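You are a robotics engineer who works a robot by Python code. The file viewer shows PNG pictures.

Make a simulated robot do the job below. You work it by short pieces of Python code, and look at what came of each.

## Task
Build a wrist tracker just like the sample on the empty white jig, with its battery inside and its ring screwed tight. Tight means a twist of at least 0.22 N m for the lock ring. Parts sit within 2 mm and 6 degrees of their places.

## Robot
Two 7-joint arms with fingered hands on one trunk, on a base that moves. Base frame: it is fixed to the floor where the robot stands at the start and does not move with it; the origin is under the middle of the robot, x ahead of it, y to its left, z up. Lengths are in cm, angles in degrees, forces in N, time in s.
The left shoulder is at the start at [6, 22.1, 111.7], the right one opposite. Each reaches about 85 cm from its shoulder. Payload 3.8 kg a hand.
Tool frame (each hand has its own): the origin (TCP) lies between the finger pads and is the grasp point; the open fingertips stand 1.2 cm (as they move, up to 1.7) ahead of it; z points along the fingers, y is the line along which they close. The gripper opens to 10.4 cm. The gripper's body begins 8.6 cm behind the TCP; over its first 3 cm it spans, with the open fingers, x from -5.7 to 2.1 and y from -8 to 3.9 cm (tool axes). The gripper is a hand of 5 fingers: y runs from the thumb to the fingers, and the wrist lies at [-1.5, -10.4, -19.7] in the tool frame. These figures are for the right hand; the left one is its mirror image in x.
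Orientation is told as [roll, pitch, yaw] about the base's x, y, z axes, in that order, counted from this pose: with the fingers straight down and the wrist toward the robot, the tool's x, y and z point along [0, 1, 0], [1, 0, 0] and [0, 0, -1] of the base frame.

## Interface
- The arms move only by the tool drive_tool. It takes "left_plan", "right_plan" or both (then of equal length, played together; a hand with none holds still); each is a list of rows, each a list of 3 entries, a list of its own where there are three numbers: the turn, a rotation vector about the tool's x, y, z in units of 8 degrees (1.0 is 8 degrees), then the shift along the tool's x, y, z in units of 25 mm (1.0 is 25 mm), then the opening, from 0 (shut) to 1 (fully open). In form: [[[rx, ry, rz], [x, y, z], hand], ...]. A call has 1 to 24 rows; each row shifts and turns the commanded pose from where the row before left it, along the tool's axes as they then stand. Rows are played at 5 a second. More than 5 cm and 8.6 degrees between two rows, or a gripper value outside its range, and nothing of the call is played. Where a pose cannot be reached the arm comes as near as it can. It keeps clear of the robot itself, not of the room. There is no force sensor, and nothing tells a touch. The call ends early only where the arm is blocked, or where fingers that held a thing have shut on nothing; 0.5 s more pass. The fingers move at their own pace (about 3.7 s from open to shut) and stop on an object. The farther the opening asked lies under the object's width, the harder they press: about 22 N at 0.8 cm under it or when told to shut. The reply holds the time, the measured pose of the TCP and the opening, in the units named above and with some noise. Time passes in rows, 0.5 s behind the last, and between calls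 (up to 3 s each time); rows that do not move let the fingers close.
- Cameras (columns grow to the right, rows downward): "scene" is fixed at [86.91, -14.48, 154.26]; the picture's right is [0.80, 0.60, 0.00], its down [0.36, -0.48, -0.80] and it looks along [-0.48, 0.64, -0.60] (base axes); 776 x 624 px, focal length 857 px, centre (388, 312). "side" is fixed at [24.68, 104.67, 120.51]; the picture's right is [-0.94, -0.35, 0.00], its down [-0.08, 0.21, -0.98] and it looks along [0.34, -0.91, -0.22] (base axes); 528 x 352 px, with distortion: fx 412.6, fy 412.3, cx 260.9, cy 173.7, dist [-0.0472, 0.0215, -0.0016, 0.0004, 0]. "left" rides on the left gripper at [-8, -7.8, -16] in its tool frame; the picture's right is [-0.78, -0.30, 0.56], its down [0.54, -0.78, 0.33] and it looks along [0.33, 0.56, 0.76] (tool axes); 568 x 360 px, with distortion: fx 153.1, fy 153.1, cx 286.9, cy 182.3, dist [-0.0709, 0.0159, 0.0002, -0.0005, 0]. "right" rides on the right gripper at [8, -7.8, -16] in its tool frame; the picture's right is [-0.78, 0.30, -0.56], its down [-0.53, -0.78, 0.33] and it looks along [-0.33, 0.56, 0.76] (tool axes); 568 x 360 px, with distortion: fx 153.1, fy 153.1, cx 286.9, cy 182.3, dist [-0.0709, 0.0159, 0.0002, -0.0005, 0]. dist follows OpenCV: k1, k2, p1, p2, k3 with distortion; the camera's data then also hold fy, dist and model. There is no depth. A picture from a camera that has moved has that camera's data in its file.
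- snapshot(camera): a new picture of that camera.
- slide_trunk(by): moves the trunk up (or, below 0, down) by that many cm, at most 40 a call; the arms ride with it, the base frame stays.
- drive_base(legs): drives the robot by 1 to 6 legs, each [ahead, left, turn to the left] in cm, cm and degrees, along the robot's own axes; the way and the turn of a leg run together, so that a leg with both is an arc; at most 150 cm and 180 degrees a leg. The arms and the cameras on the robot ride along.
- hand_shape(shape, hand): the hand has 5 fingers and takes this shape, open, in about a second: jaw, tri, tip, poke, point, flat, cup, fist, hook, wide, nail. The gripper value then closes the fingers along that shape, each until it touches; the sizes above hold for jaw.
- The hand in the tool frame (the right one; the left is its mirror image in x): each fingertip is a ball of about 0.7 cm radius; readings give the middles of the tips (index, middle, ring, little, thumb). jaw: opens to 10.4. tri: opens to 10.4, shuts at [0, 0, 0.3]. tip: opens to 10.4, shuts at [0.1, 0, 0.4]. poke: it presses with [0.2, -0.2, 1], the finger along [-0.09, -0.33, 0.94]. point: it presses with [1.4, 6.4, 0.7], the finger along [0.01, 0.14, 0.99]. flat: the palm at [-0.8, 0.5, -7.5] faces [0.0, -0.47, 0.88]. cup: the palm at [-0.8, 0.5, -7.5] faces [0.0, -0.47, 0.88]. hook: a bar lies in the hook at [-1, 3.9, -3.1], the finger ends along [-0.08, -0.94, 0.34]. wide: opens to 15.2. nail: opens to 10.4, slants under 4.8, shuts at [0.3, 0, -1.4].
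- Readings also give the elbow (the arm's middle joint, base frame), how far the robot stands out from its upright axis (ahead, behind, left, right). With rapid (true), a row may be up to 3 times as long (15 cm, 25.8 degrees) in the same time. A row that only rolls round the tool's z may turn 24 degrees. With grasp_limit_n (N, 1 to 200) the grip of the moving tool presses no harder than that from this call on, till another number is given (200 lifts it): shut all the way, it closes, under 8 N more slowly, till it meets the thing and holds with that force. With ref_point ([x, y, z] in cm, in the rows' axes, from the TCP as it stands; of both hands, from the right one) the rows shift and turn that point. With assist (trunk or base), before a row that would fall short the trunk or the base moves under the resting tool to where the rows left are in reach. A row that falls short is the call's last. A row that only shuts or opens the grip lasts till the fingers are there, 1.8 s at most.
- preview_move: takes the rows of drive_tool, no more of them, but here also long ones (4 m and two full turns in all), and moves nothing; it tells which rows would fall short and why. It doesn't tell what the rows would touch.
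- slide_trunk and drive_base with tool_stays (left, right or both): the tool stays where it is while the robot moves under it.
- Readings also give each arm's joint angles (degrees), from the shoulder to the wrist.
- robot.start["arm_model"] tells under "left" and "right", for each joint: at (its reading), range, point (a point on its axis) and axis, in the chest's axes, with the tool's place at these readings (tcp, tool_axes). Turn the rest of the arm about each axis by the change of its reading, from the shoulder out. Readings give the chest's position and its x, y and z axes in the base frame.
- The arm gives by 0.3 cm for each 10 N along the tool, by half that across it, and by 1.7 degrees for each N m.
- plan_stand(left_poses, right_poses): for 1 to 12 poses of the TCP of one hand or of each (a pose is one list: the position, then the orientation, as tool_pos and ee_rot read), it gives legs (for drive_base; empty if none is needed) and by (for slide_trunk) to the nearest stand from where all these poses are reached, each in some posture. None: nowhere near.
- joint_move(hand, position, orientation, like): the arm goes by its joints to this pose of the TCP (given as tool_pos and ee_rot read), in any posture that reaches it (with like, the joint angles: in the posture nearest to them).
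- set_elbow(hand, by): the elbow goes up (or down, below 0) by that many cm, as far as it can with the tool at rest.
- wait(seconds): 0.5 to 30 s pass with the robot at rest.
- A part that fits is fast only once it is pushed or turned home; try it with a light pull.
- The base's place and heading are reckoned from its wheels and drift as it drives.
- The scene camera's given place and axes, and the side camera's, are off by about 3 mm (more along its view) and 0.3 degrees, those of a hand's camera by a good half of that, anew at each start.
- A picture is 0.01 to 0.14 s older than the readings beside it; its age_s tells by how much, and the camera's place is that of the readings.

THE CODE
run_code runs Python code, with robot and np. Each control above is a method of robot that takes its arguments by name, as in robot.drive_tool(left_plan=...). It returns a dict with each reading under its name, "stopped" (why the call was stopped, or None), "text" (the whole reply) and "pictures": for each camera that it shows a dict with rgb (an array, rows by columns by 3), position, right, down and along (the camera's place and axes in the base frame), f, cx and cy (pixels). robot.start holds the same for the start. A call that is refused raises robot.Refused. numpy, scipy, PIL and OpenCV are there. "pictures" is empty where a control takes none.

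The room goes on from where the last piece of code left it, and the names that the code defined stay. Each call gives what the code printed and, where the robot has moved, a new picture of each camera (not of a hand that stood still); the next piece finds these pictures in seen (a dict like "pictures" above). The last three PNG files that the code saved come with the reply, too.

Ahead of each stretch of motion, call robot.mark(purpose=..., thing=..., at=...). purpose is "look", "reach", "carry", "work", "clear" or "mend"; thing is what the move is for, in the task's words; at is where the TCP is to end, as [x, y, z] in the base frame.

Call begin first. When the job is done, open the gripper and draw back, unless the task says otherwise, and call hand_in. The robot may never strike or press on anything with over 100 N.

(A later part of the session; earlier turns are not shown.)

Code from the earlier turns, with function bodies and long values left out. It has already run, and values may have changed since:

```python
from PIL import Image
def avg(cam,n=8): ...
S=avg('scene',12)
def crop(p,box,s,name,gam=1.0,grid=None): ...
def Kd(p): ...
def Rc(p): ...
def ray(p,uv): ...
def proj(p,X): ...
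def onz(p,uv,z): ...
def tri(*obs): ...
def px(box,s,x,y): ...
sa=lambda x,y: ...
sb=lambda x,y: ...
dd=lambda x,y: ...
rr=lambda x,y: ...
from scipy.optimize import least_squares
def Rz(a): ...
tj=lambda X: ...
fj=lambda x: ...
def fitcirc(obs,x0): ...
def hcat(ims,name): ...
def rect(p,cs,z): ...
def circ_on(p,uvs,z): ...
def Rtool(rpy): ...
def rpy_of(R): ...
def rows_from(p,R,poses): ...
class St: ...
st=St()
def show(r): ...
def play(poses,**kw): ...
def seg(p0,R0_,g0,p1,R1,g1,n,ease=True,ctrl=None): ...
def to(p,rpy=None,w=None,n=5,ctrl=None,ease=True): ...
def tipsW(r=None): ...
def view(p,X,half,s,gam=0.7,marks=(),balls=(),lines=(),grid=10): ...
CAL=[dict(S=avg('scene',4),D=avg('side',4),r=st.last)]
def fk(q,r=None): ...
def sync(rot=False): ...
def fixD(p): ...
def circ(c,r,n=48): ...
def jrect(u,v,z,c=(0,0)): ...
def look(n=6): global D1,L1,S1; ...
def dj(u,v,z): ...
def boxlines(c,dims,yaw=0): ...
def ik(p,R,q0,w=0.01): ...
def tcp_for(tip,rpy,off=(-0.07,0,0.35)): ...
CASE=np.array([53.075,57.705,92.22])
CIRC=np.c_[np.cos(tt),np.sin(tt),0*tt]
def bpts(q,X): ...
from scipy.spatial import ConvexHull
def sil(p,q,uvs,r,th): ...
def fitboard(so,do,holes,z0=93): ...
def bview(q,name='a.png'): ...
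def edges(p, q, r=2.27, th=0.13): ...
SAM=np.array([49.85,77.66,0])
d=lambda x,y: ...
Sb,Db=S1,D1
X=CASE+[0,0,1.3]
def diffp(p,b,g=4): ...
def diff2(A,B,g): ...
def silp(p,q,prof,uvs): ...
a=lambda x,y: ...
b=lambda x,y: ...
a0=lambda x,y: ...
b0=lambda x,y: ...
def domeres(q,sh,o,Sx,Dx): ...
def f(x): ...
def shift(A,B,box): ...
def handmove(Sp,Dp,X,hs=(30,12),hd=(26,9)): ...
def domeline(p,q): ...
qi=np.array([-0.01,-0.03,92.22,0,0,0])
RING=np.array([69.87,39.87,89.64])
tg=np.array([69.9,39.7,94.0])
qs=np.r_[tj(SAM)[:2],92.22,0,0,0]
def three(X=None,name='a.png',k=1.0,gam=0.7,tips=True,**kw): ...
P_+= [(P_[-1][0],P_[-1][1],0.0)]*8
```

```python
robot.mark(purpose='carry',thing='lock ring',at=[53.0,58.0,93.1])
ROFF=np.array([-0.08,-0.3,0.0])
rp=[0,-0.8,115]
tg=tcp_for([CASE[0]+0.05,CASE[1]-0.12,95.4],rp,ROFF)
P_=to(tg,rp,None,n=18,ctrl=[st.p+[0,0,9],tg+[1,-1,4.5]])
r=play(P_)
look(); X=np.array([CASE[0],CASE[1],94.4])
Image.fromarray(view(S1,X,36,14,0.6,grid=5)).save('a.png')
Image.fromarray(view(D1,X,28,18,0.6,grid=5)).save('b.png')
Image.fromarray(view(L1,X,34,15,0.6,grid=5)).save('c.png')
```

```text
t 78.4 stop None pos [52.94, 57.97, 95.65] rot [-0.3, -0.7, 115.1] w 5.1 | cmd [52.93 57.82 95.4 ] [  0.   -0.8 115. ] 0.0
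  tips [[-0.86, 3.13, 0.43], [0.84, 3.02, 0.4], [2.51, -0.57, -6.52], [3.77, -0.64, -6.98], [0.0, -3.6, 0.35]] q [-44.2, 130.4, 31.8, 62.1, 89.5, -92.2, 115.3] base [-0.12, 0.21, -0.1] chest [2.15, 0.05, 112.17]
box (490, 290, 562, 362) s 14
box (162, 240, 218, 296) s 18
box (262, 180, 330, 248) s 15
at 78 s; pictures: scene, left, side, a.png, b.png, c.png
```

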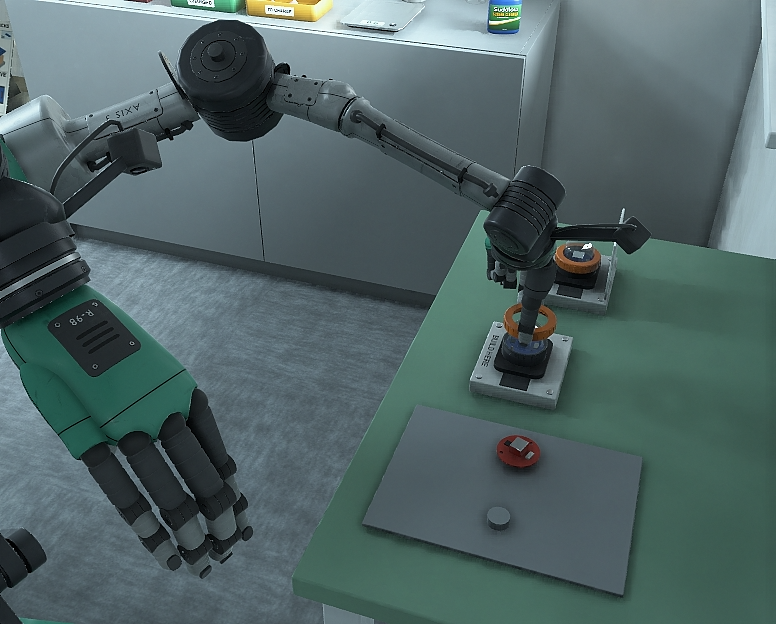

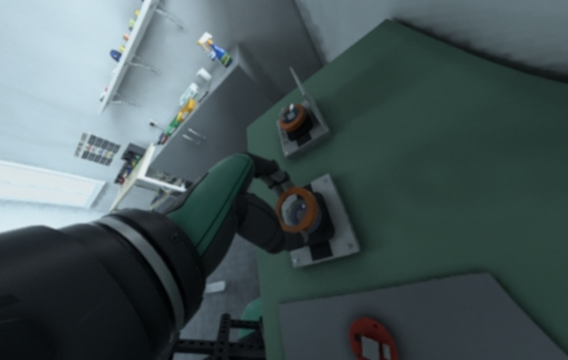

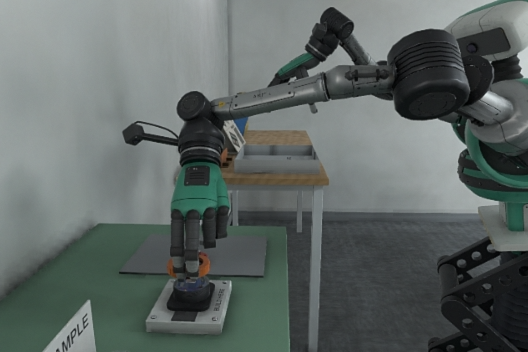

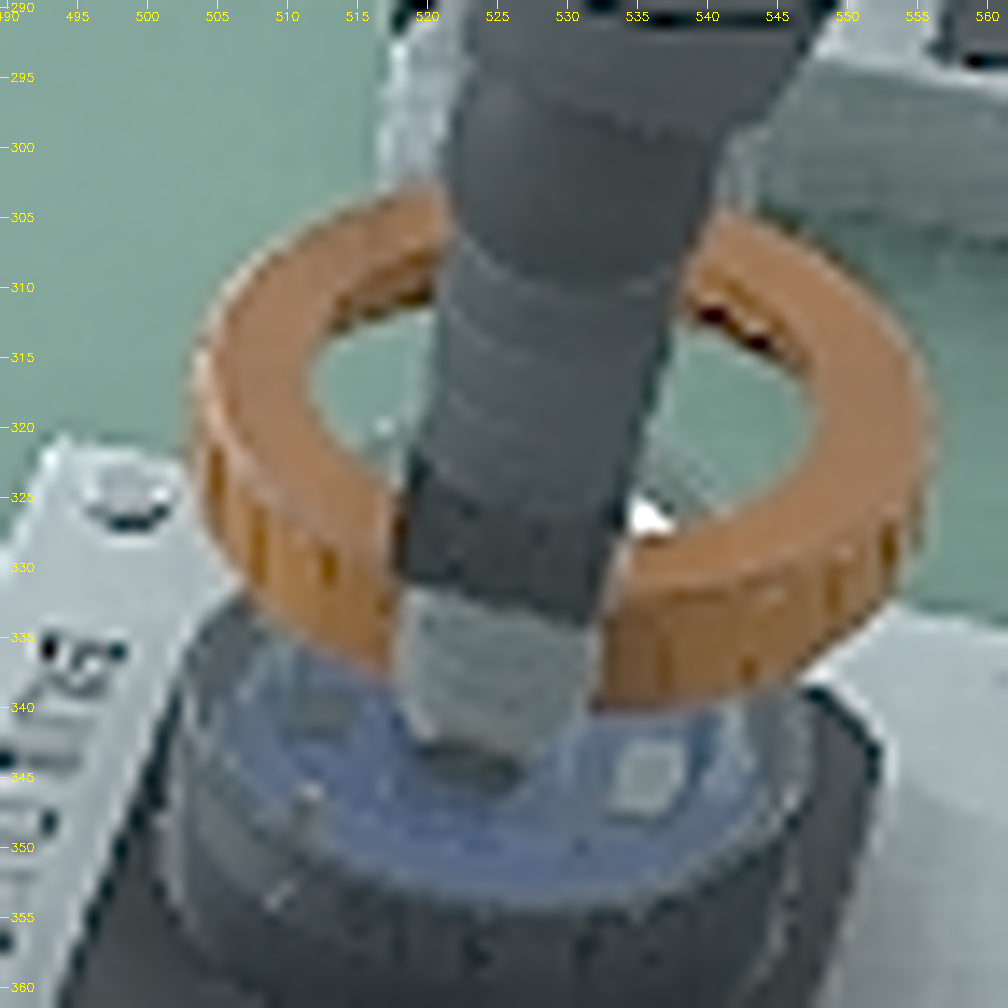

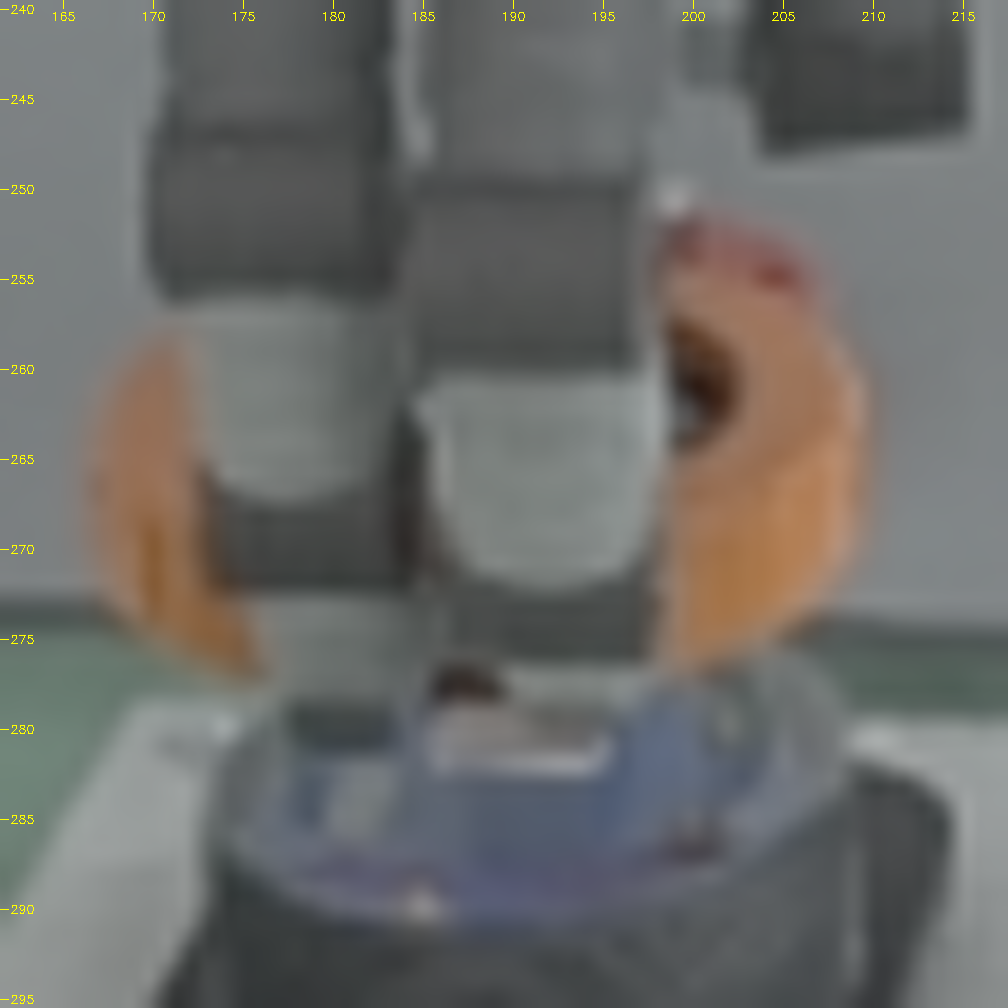

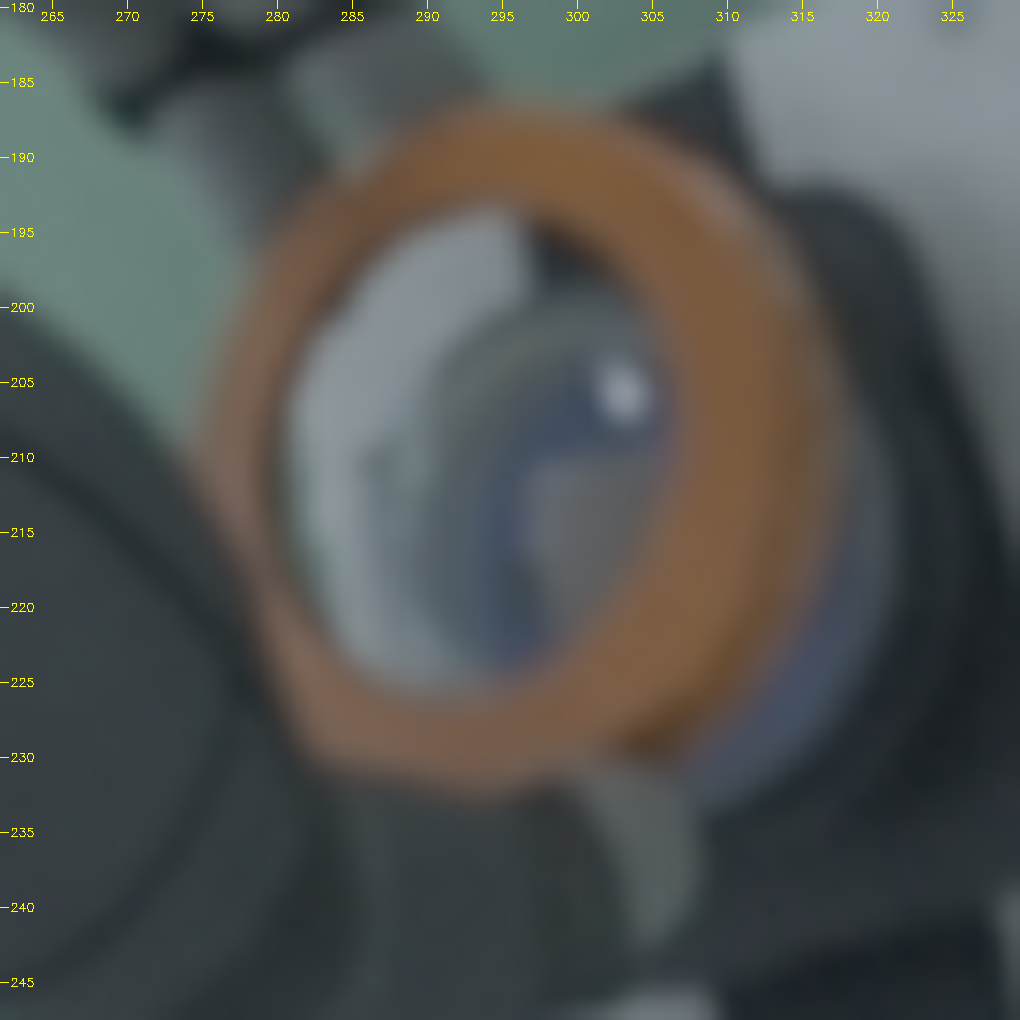

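```python
a=lambda x,y:px((490,290),14,x,y); b=lambda x,y:px((162,240),18,x,y)
so=[a(*c) for c in [(430,185),(340,215),(260,265),(205,340),(188,410),(195,510),(245,595),(310,645),(385,682),(600,716),(690,710),(780,685),(860,635),(915,565),(938,430),(915,345),(850,275),(770,222),(725,206)]]
si=[a(*c) for c in [(307,385),(330,445),(390,495),(640,545),(720,522),(790,475),(820,410),(345,298),(430,250),(705,258),(780,320)]]
do=[b(*c) for c in [(170,325),(110,380),(85,460),(88,560),(115,620),(185,665),(260,688),(690,678),(770,640),(840,580),(870,490),(868,400),(830,330)]]
di=[b(*c) for c in [(670,318),(738,380),(690,450)]]
def f(x):
    q=np.r_[x[:5],0]; ro,ri,h,ro2=x[5:]
    return np.r_[silp(S1,q,[(ro,0),(ro,-h)],so),silp(S1,q,[(ri,0)],si),silp(D1,q,[(ro2,0),(ro2,-h)],do),silp(D1,q,[(ri,0)],di)]
s=least_squares(f,[0,0,95.6,0,0,3,2.05,1.2,3],x_scale=[.1,.1,.1,2,2,.1,.1,.1,.1]); print(s.x,s.fun.std())
rq=np.r_[s.x[:5],0]; Rm=Rtool(st.last['left_ee_rot']); print('in tool',Rm.T@(fj(rq[:3])-st.last['left_tool_pos']),'vs cmd',st.R.T@(fj(rq[:3])-st.p))
CL=np.r_[CIRC,CIRC[:1]]
def ringlines(q): return [bpts(q,CL*2.98),bpts(q,CL*2.05),bpts(q,CL*2.98-[0,0,1.2])]
three(fj(rq[:3]),k=1.2,tips=False,lines=ringlines(rq)+[circ(CASE,2.52)])
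```

```text
[ 0.208  0.22  95.531  0.712 -1.596  2.959  2.08   1.087  3.026] 0.274872932767856
in tool [-0.262 -0.07   0.119] vs cmd [-0.338  0.061 -0.126]
box (487, 275, 571, 359) s 6.666666666666667
box (160, 234, 215, 289) s 10.0
box (259, 177, 326, 244) s 8.333333333333334
at 78 s; pictures: a.png
```

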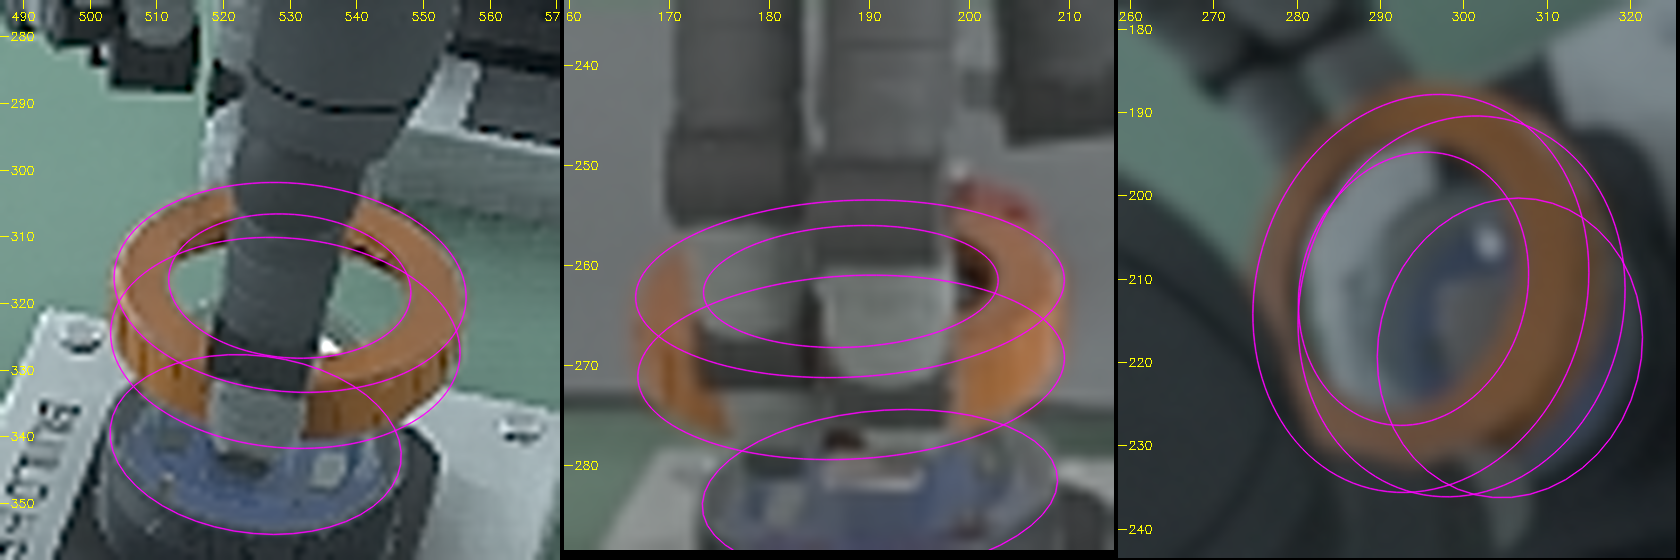

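```python
def campt(L,pc): return L['position']+Rc(L).T@pc
pc_ring=Rc(L1)@(fj(rq[:3])-L1['position'])
r=play(to(st.p+dj(-0.24,-0.17,-1.05),[1.2,-0.3,115],n=4))
look(); print('ring by hand cam pose',tj(campt(L1,pc_ring)))
qi=np.array([-0.01,-0.03,94.5,0,0,0])
def ringlines(q): return [bpts(q,CL*2.97),bpts(q,CL*2.07),bpts(q,CL*2.97-[0,0,1.1])]
def rview(q,name='a.png',lines=True):
    X=fj(q[:3])-[0,0,.5]; ln=ringlines(q) if lines else ()
    hcat([view(S1,X,32,13,0.6,grid=5,lines=ln),view(D1,X,26,16,0.6,grid=5,lines=ln)],name)
rview(qi)
from scipy.ndimage import map_coordinates as mc
def orange_pts(p,q,inner=False):
    im=p['f32']; O=(im[...,0]-im[...,2])/(im.sum(2)+20)
    U=proj(p,bpts(q,np.r_[CIRC*2.97,CIRC*2.97-[0,0,1.1]])); h=ConvexHull(U); V=U[h.vertices]; V=np.r_[V,V[:1]]
    sl=np.r_[0,np.cumsum(np.linalg.norm(np.diff(V,axis=0),axis=1))]; ss=np.linspace(0,sl[-1],90,endpoint=False)
    Pp=np.c_[np.interp(ss,sl,V[:,0]),np.interp(ss,sl,V[:,1])]; Tn=np.roll(Pp,-1,0)-np.roll(Pp,1,0); N=np.c_[Tn[:,1],-Tn[:,0]]; N/=np.linalg.norm(N,axis=1)[:,None]
    N*=np.sign(((Pp-Pp.mean(0))*N).sum(1))[:,None]; t=np.linspace(-3.2,3.2,33); out=[]
    for c,n in zip(Pp,N):
        pr=mc(O,[c[1]+t*n[1],c[0]+t*n[0]],order=1); hi,lo=pr[:4].mean(),pr[-4:].mean()
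        if hi>0.2 and lo<0.06:
            R_=mc(im[...,0]-im[...,2],[c[1]+t*n[1],c[0]+t*n[0]],order=1); m=(R_[:6].mean()+R_[-4:].mean())/2
            k=np.where((R_[:-1]>=m)&(R_[1:]<m))[0]
            if len(k): k=k[-1]; out.append(c+n*(t[k]+0.2*(R_[k]-m)/(R_[k]-R_[k+1])))
    return np.array(out)
def fitring(q0,Sx=None,Dx=None,tilt=True):
    Sx=Sx or S1; Dx=Dx or D1; q=np.array(q0,float)
    for it in range(3):
        so,do=orange_pts(Sx,q),orange_pts(Dx,q)
        def f(x):
            qq=np.r_[x[:5],0]
            return np.r_[silp(Sx,qq,[(2.97,0),(2.97,-1.1)],so)-x[5],silp(Dx,qq,[(2.97,0),(2.97,-1.1)],do)-x[6],x[3:5]*(0.05 if tilt else 50)]
        s=least_squares(f,np.r_[q[:5],0,0],loss='soft_l1',f_scale=0.3,x_scale=[.1,.1,.1,2,2,1,1]); q=np.r_[s.x[:5],0]
    print('ring',s.x.round(3),len(so),len(do),s.fun.std().round(2)); return q
fitring(rq,CAL[-2]['S'],CAL[-2]['D']); rq=fitring(qi)
```

```text
t 79.4 stop None pos [52.64, 57.8, 94.34] rot [1.0, -0.6, 115.1] w 5.1 | cmd [52.75 57.59 94.35] [  1.2  -0.3 115. ] 0.0
  tips [[-0.86, 3.13, 0.43], [0.84, 3.02, 0.4], [2.51, -0.57, -6.52], [3.77, -0.64, -6.98], [0.0, -3.6, 0.35]] q [-45.8, 130.5, 31.9, 61.8, 90.2, -91.9, 115.3] base [-0.12, 0.21, -0.1] chest [2.14, 0.05, 112.17]
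ring by hand cam pose [ 0.01  0.03 94.42]
box (494, 296, 558, 360) s 13
box (164, 245, 216, 297) s 16
ring [ 0.201  0.209 95.56  -0.352 -1.074 -0.242 -0.023] 65 41 0.29
ring [-0.083  0.069 94.289  0.059 -0.084 -0.314 -0.082] 64 40 0.23
at 79 s; pictures: scene, left, side, a.png
```

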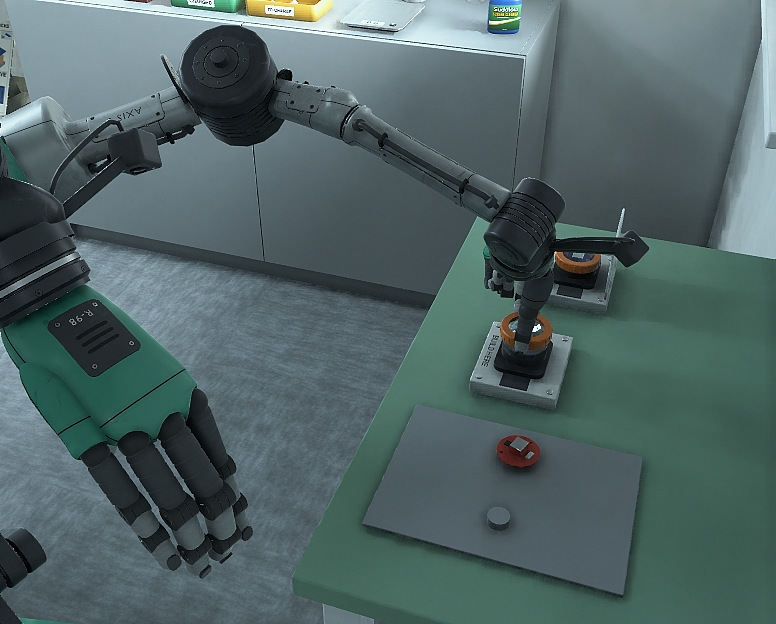

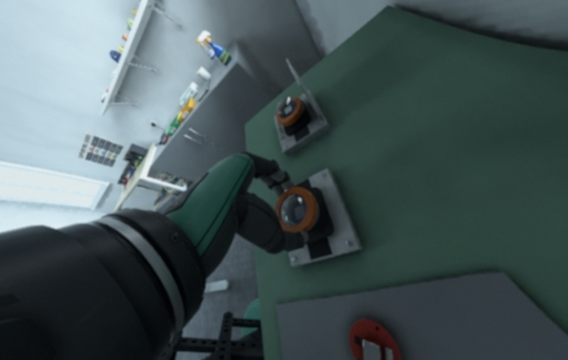

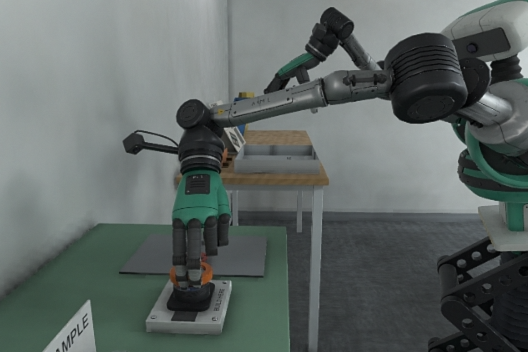

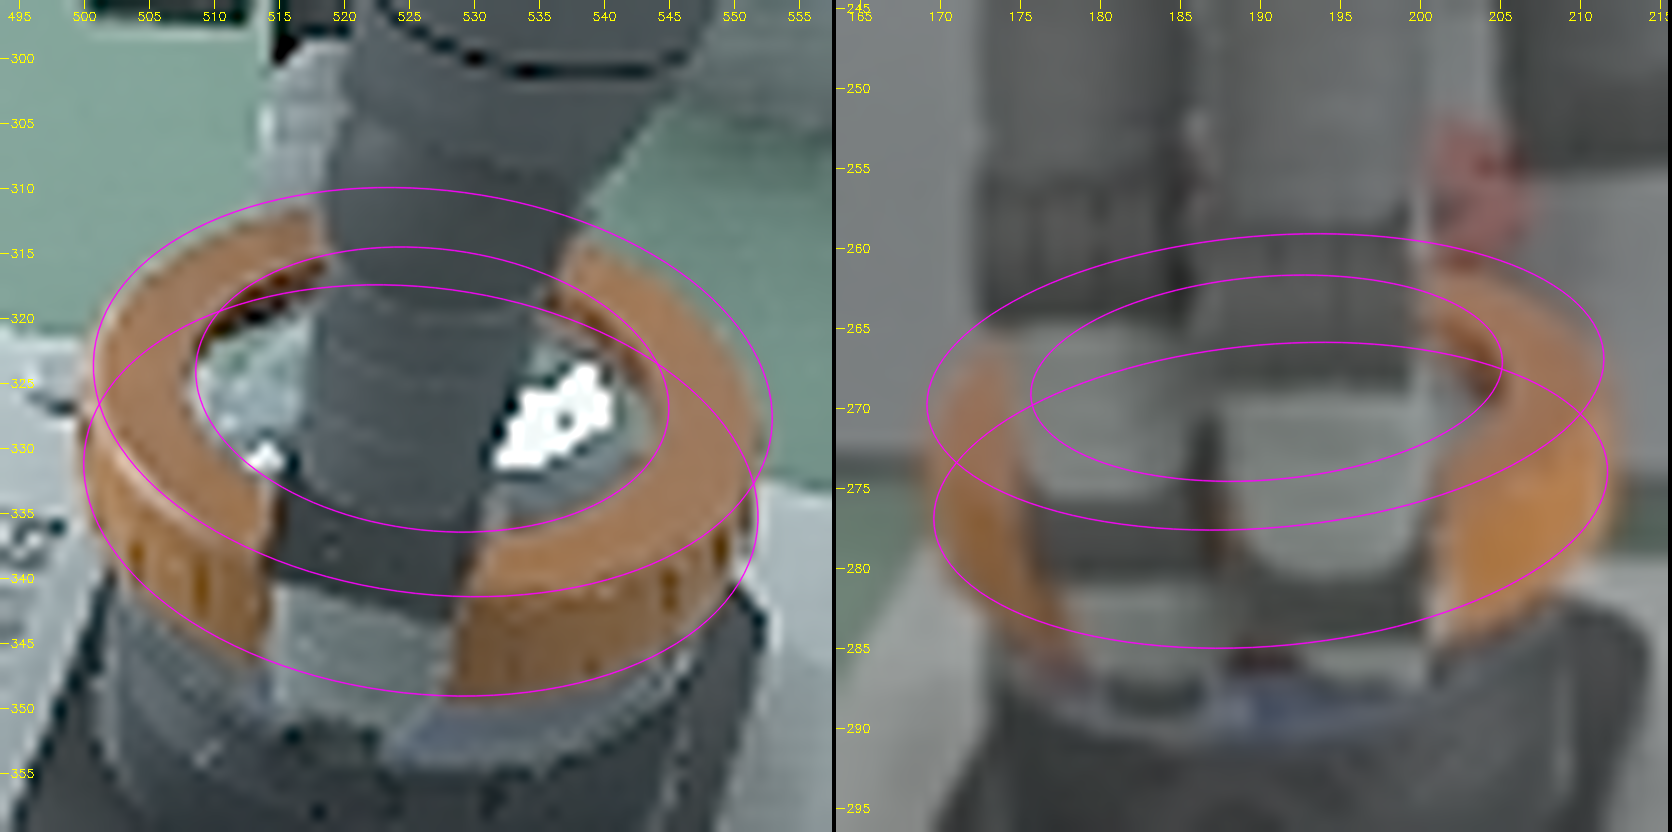

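```python
r=play(to(st.p+dj(0.07,-0.09,-0.78),n=3))
look(); print('ring by hand cam pose',tj(campt(L1,pc_ring)))
rq=fitring([-0.01,-0.03,93.55,0,0,0]); rview(np.array([-0.01,-0.03,rq[2],0,0,0]))
# sample ring height, scene only
so=orange_pts(S,np.r_[tj(SAM)[:2],92.75,0,0,0])
s=least_squares(lambda x:silp(S,np.r_[x[0],tj(SAM)[1],x[1],0,0,0],[(2.97,0),(2.97,-1.1)],so)-x[2],[tj(SAM)[0],92.7,0],loss='soft_l1',f_scale=.3); print('sample',s.x,tj(SAM),len(so))
```

```text
t 80.4 stop None pos [52.84, 57.67, 93.54] rot [1.0, -0.6, 115.1] w 5.1 | cmd [52.84 57.52 93.57] [  1.2  -0.3 115. ] 0.0
  tips [[-0.86, 3.13, 0.43], [0.84, 3.02, 0.4], [2.51, -0.57, -6.52], [3.77, -0.64, -6.98], [0.0, -3.6, 0.35]] q [-46.9, 130.6, 32.0, 61.5, 90.4, -91.0, 115.7] base [-0.12, 0.21, -0.1] chest [2.14, 0.05, 112.17]
ring by hand cam pose [ 0.12  0.02 93.61]
ring [ 0.015  0.061 93.411  0.61  -0.247 -0.359 -0.052] 58 37 0.18
box (493, 304, 557, 368) s 13
box (164, 252, 216, 304) s 16
sample [ 2.926 92.718 -0.275] [ 2.95 19.96  0.  ] 52
at 80 s; pictures: scene, left, side, a.png
```

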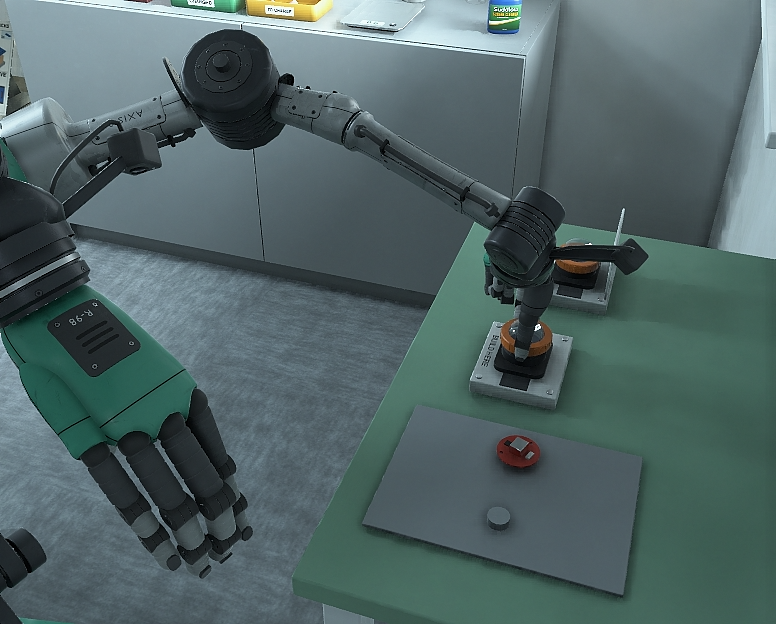

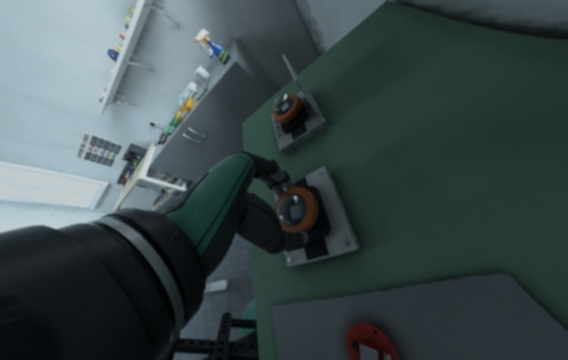

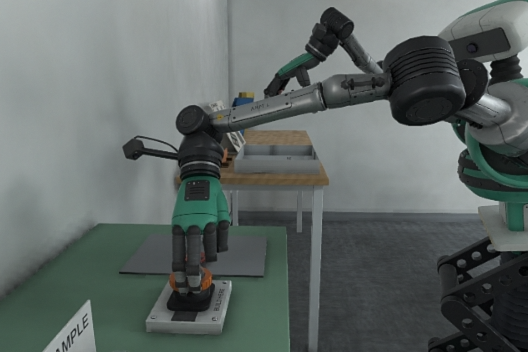

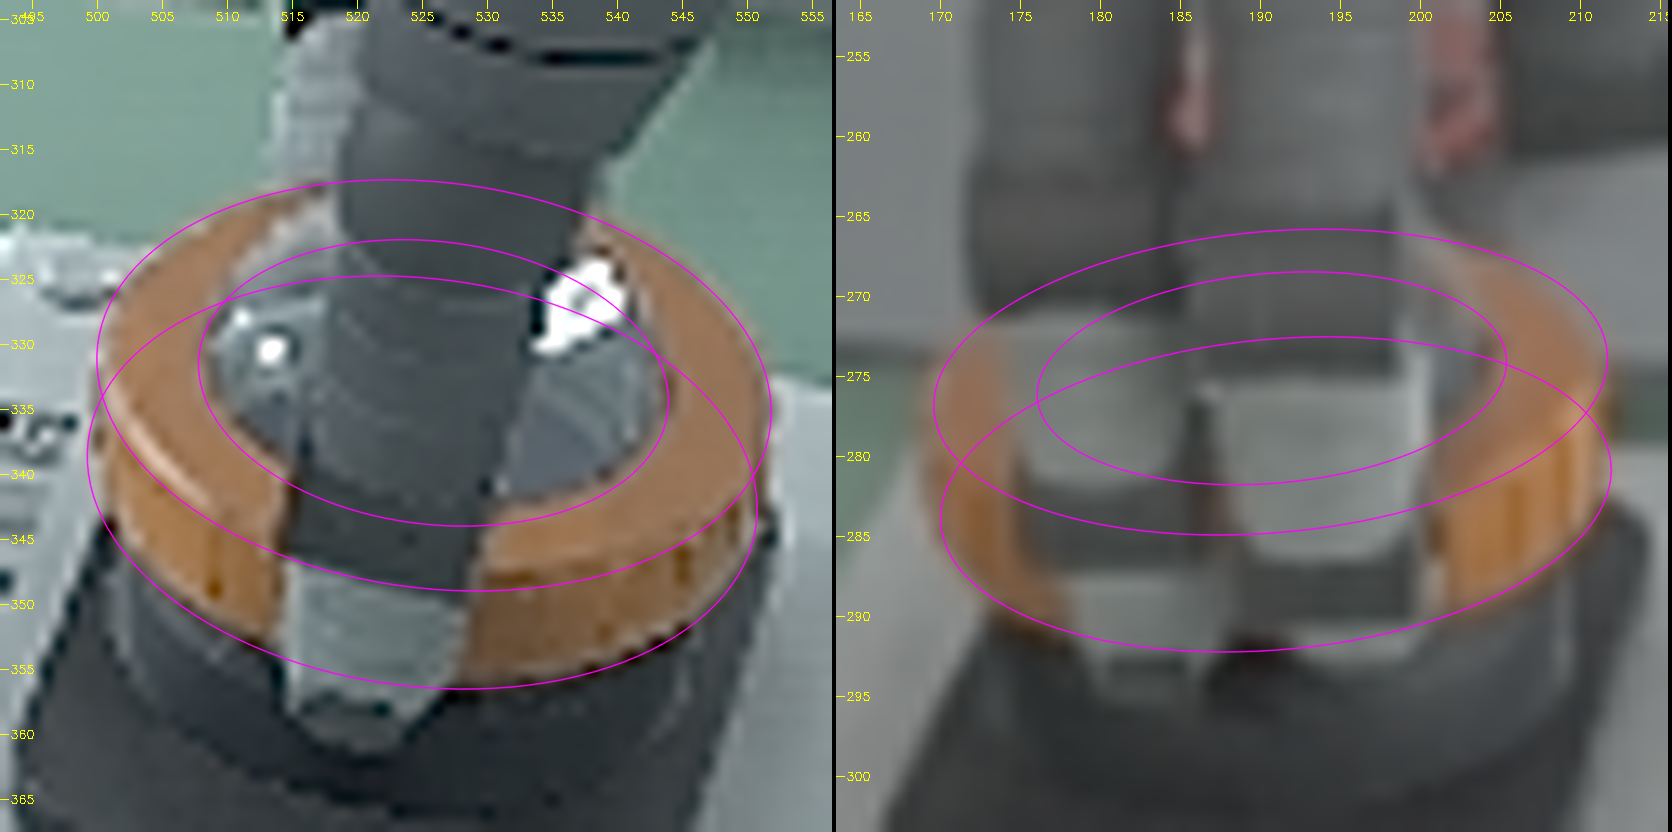

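```python
P_=seg(st.p,st.R,0,st.p+dj(-0.02,-0.09,-0.05),st.R,0,1); P_+=seg(P_[-1][0],st.R,0,P_[-1][0]+[0,0,-0.47],st.R,0,3,False)
r=play(P_)
look(); print('ring by hand cam pose',tj(campt(L1,pc_ring)))
rq=fitring([-0.01,-0.03,93.05,0,0,0]); rview(np.array([-0.01,-0.03,rq[2],0,0,0]))
```

```text
t 81.3 stop None pos [52.78, 57.66, 93.32] rot [1.0, -0.7, 115.1] w 5.06 | cmd [52.85 57.43 93.05] [  1.2  -0.3 115. ] 0.0
  tips [[-0.86, 3.13, 0.43], [0.84, 3.02, 0.4], [2.51, -0.57, -6.52], [3.77, -0.64, -6.98], [0.04, -3.72, 0.33]] q [-47.2, 130.6, 32.0, 61.7, 90.3, -90.8, 116.0] base [-0.12, 0.21, -0.1] chest [2.18, -0.04, 112.21]
ring by hand cam pose [ 0.01 -0.08 93.36]
ring [-0.007 -0.004 93.211  0.311  0.137 -0.302  0.014] 51 40 0.23
box (493, 305, 557, 369) s 13
box (165, 253, 217, 305) s 16
at 81 s; pictures: scene, side, a.png
```

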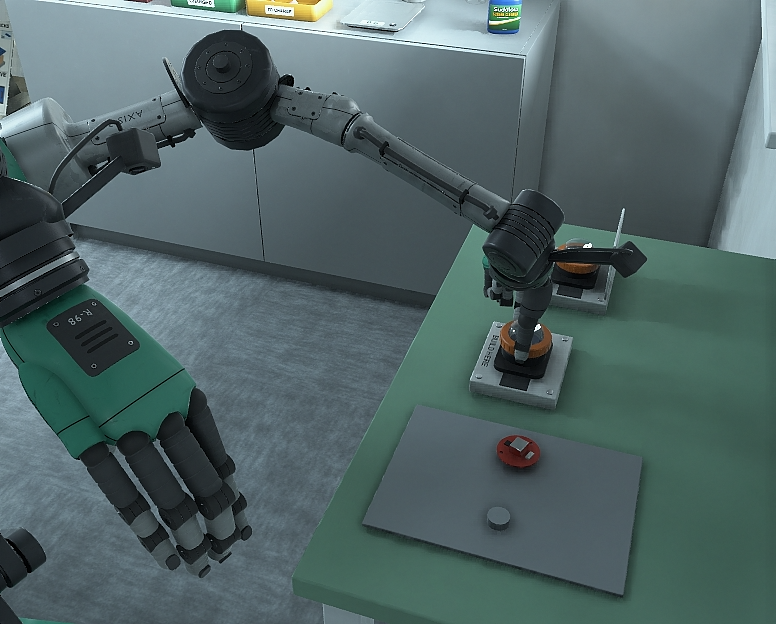

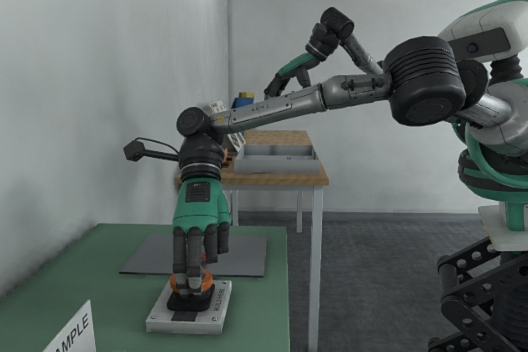

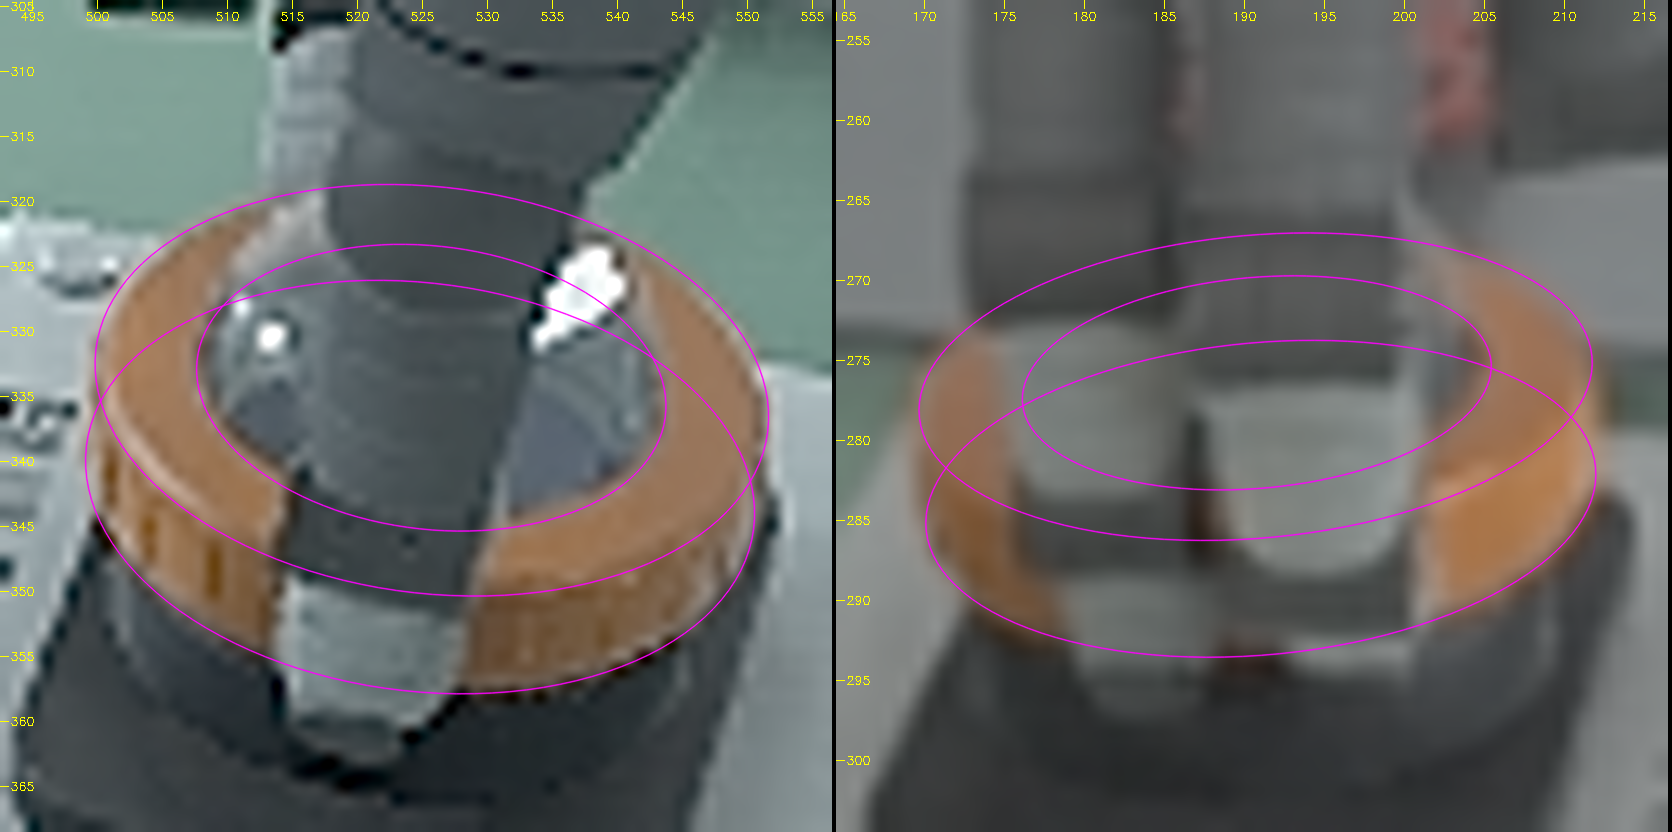

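```python
ROFF=np.array([-0.13,-0.2,0.0])
def axis_at(y): return np.array([53.06,np.interp(y,[60,115],[57.56,57.36]),0])
def turn(y1,z1,step=8.0,g=None,rp=None):
    r0=rpy_of(st.R); y0=r0[2]; z0=st.p[2]; n=int(np.ceil(abs(y1-y0)/step)); out=[]
    for i in range(1,n+1):
        t=i/n; y=y0+(y1-y0)*t; rr=r0[:2] if rp is None else r0[:2]+(np.array(rp)-r0[:2])*t
        R=Rtool([rr[0],rr[1],y]); p=axis_at(y)-R@ROFF; p[2]=z0+(z1-z0)*t; out.append((p,R,st.g if g is None else g))
    return out
robot.mark(purpose='work',thing='lock ring',at=[53.2,57.6,92.9])
r=play(turn(20,93.0))
look()
rq=fitring([-0.01,-0.03,93.05,0,0,0]); rview(np.array([-0.01,-0.03,rq[2],0,0,0]))
```

```text
t 84.1 stop None pos [53.23, 57.9, 93.24] rot [1.4, -0.4, 20.1] w 5.09 | cmd [53.2  57.75 93.  ] [ 1.2 -0.3 20. ] 0.0
  tips [[-0.86, 3.09, 0.4], [0.84, 3.02, 0.4], [2.51, -0.57, -6.52], [3.77, -0.64, -6.98], [0.03, -3.71, 0.25]] q [-17.2, 95.7, 25.0, 85.5, 80.3, -53.2, 22.8] base [-0.12, 0.21, -0.1] chest [2.17, -0.01, 112.21]
ring [ 0.025 -0.011 93.135 -2.155 -0.779 -0.154 -0.575] 51 63 0.26
box (493, 306, 557, 370) s 13
box (165, 253, 217, 305) s 16
at 84 s; pictures: scene, left, side, a.png
```

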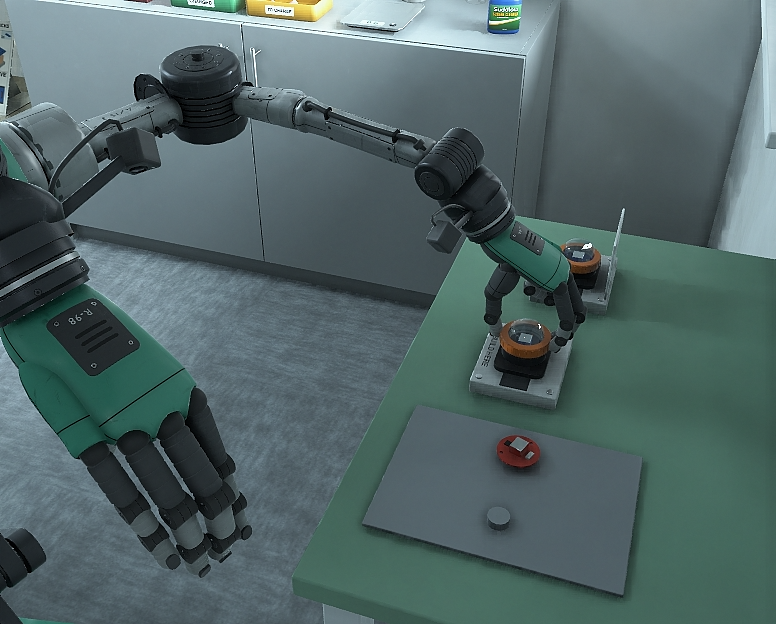

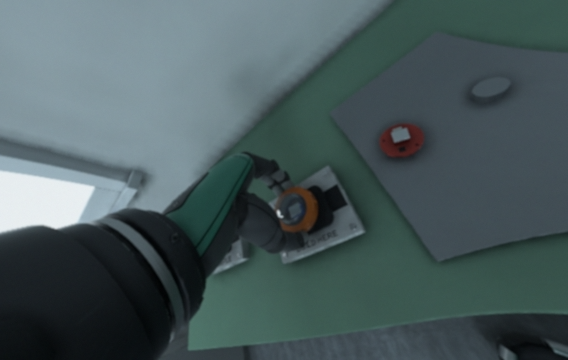

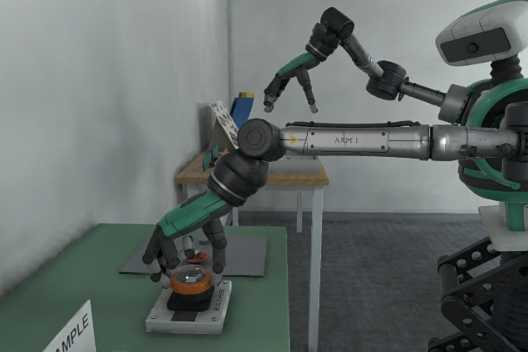

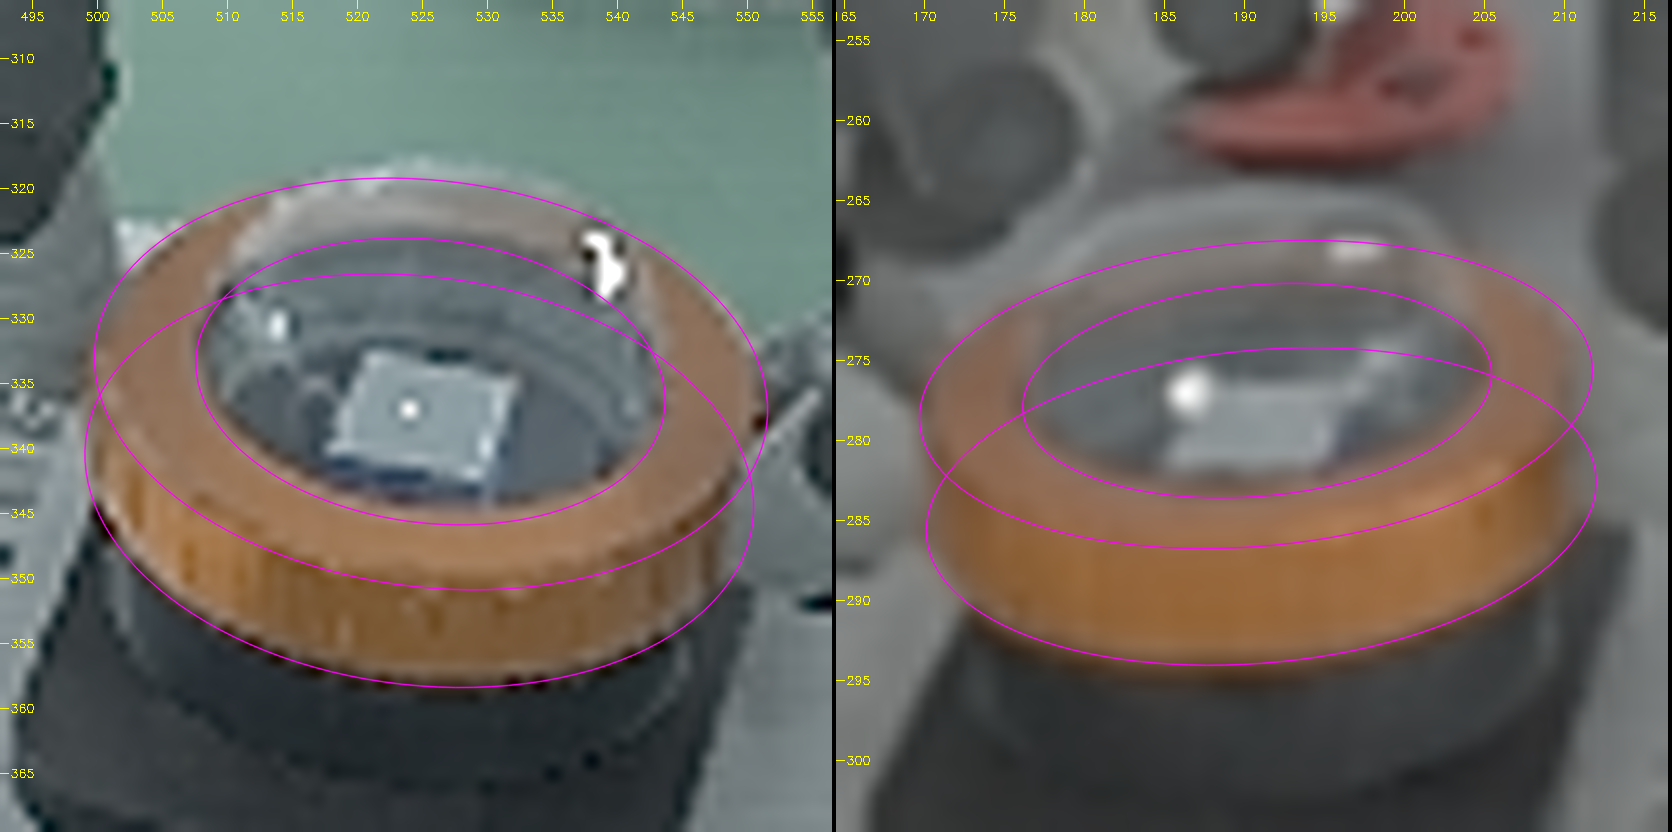

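```python
fitring(rq,tilt=False)
P_=turn(-50,92.93)
t=robot.preview_move(left_plan=rows_from(st.p,st.R,P_))['text']; print(t[:150])
if not t.startswith('every'): P_=turn(-40,92.94)
r=play(P_)
look()
rq=fitring([-0.01,-0.03,93.05,0,0,0]); fitring(rq,tilt=False); rview(np.array([-0.01,-0.03,rq[2],0,0,0]))
```

```text
ring [-0.002  0.037 93.118 -0.    -0.    -0.422 -0.447] 52 63 0.34
every row is in reach
left fingertips at the last pose, as now bent (base frame): [[54.7, 54.7, 92.6], [55.8, 55.8, 92.6], [54.8, 59.5, 99.5], [55.6, 
t 86.4 stop None pos [53.28, 57.61, 93.19] rot [1.3, -0.6, -50.1] w 5.12 | cmd [53.29 57.49 92.93] [  1.2  -0.3 -50. ] 0.0
  tips [[-0.77, 3.28, 0.37], [0.96, 3.06, 0.41], [2.51, -0.57, -6.52], [3.77, -0.64, -6.98], [0.03, -3.71, 0.25]] q [-56.0, 116.7, 43.0, 38.5, 154.4, -77.8, -87.8] base [-0.12, 0.21, -0.1] chest [2.19, -0.0, 112.21]
ring [ 0.002  0.012 93.148 -0.509 -0.078 -0.019 -0.068] 28 53 0.22
ring [-0.001  0.02  93.146 -0.    -0.    -0.067 -0.031] 28 52 0.22
box (493, 305, 557, 369) s 13
box (165, 253, 217, 305) s 16
at 86 s; pictures: scene, left, side, a.png
```

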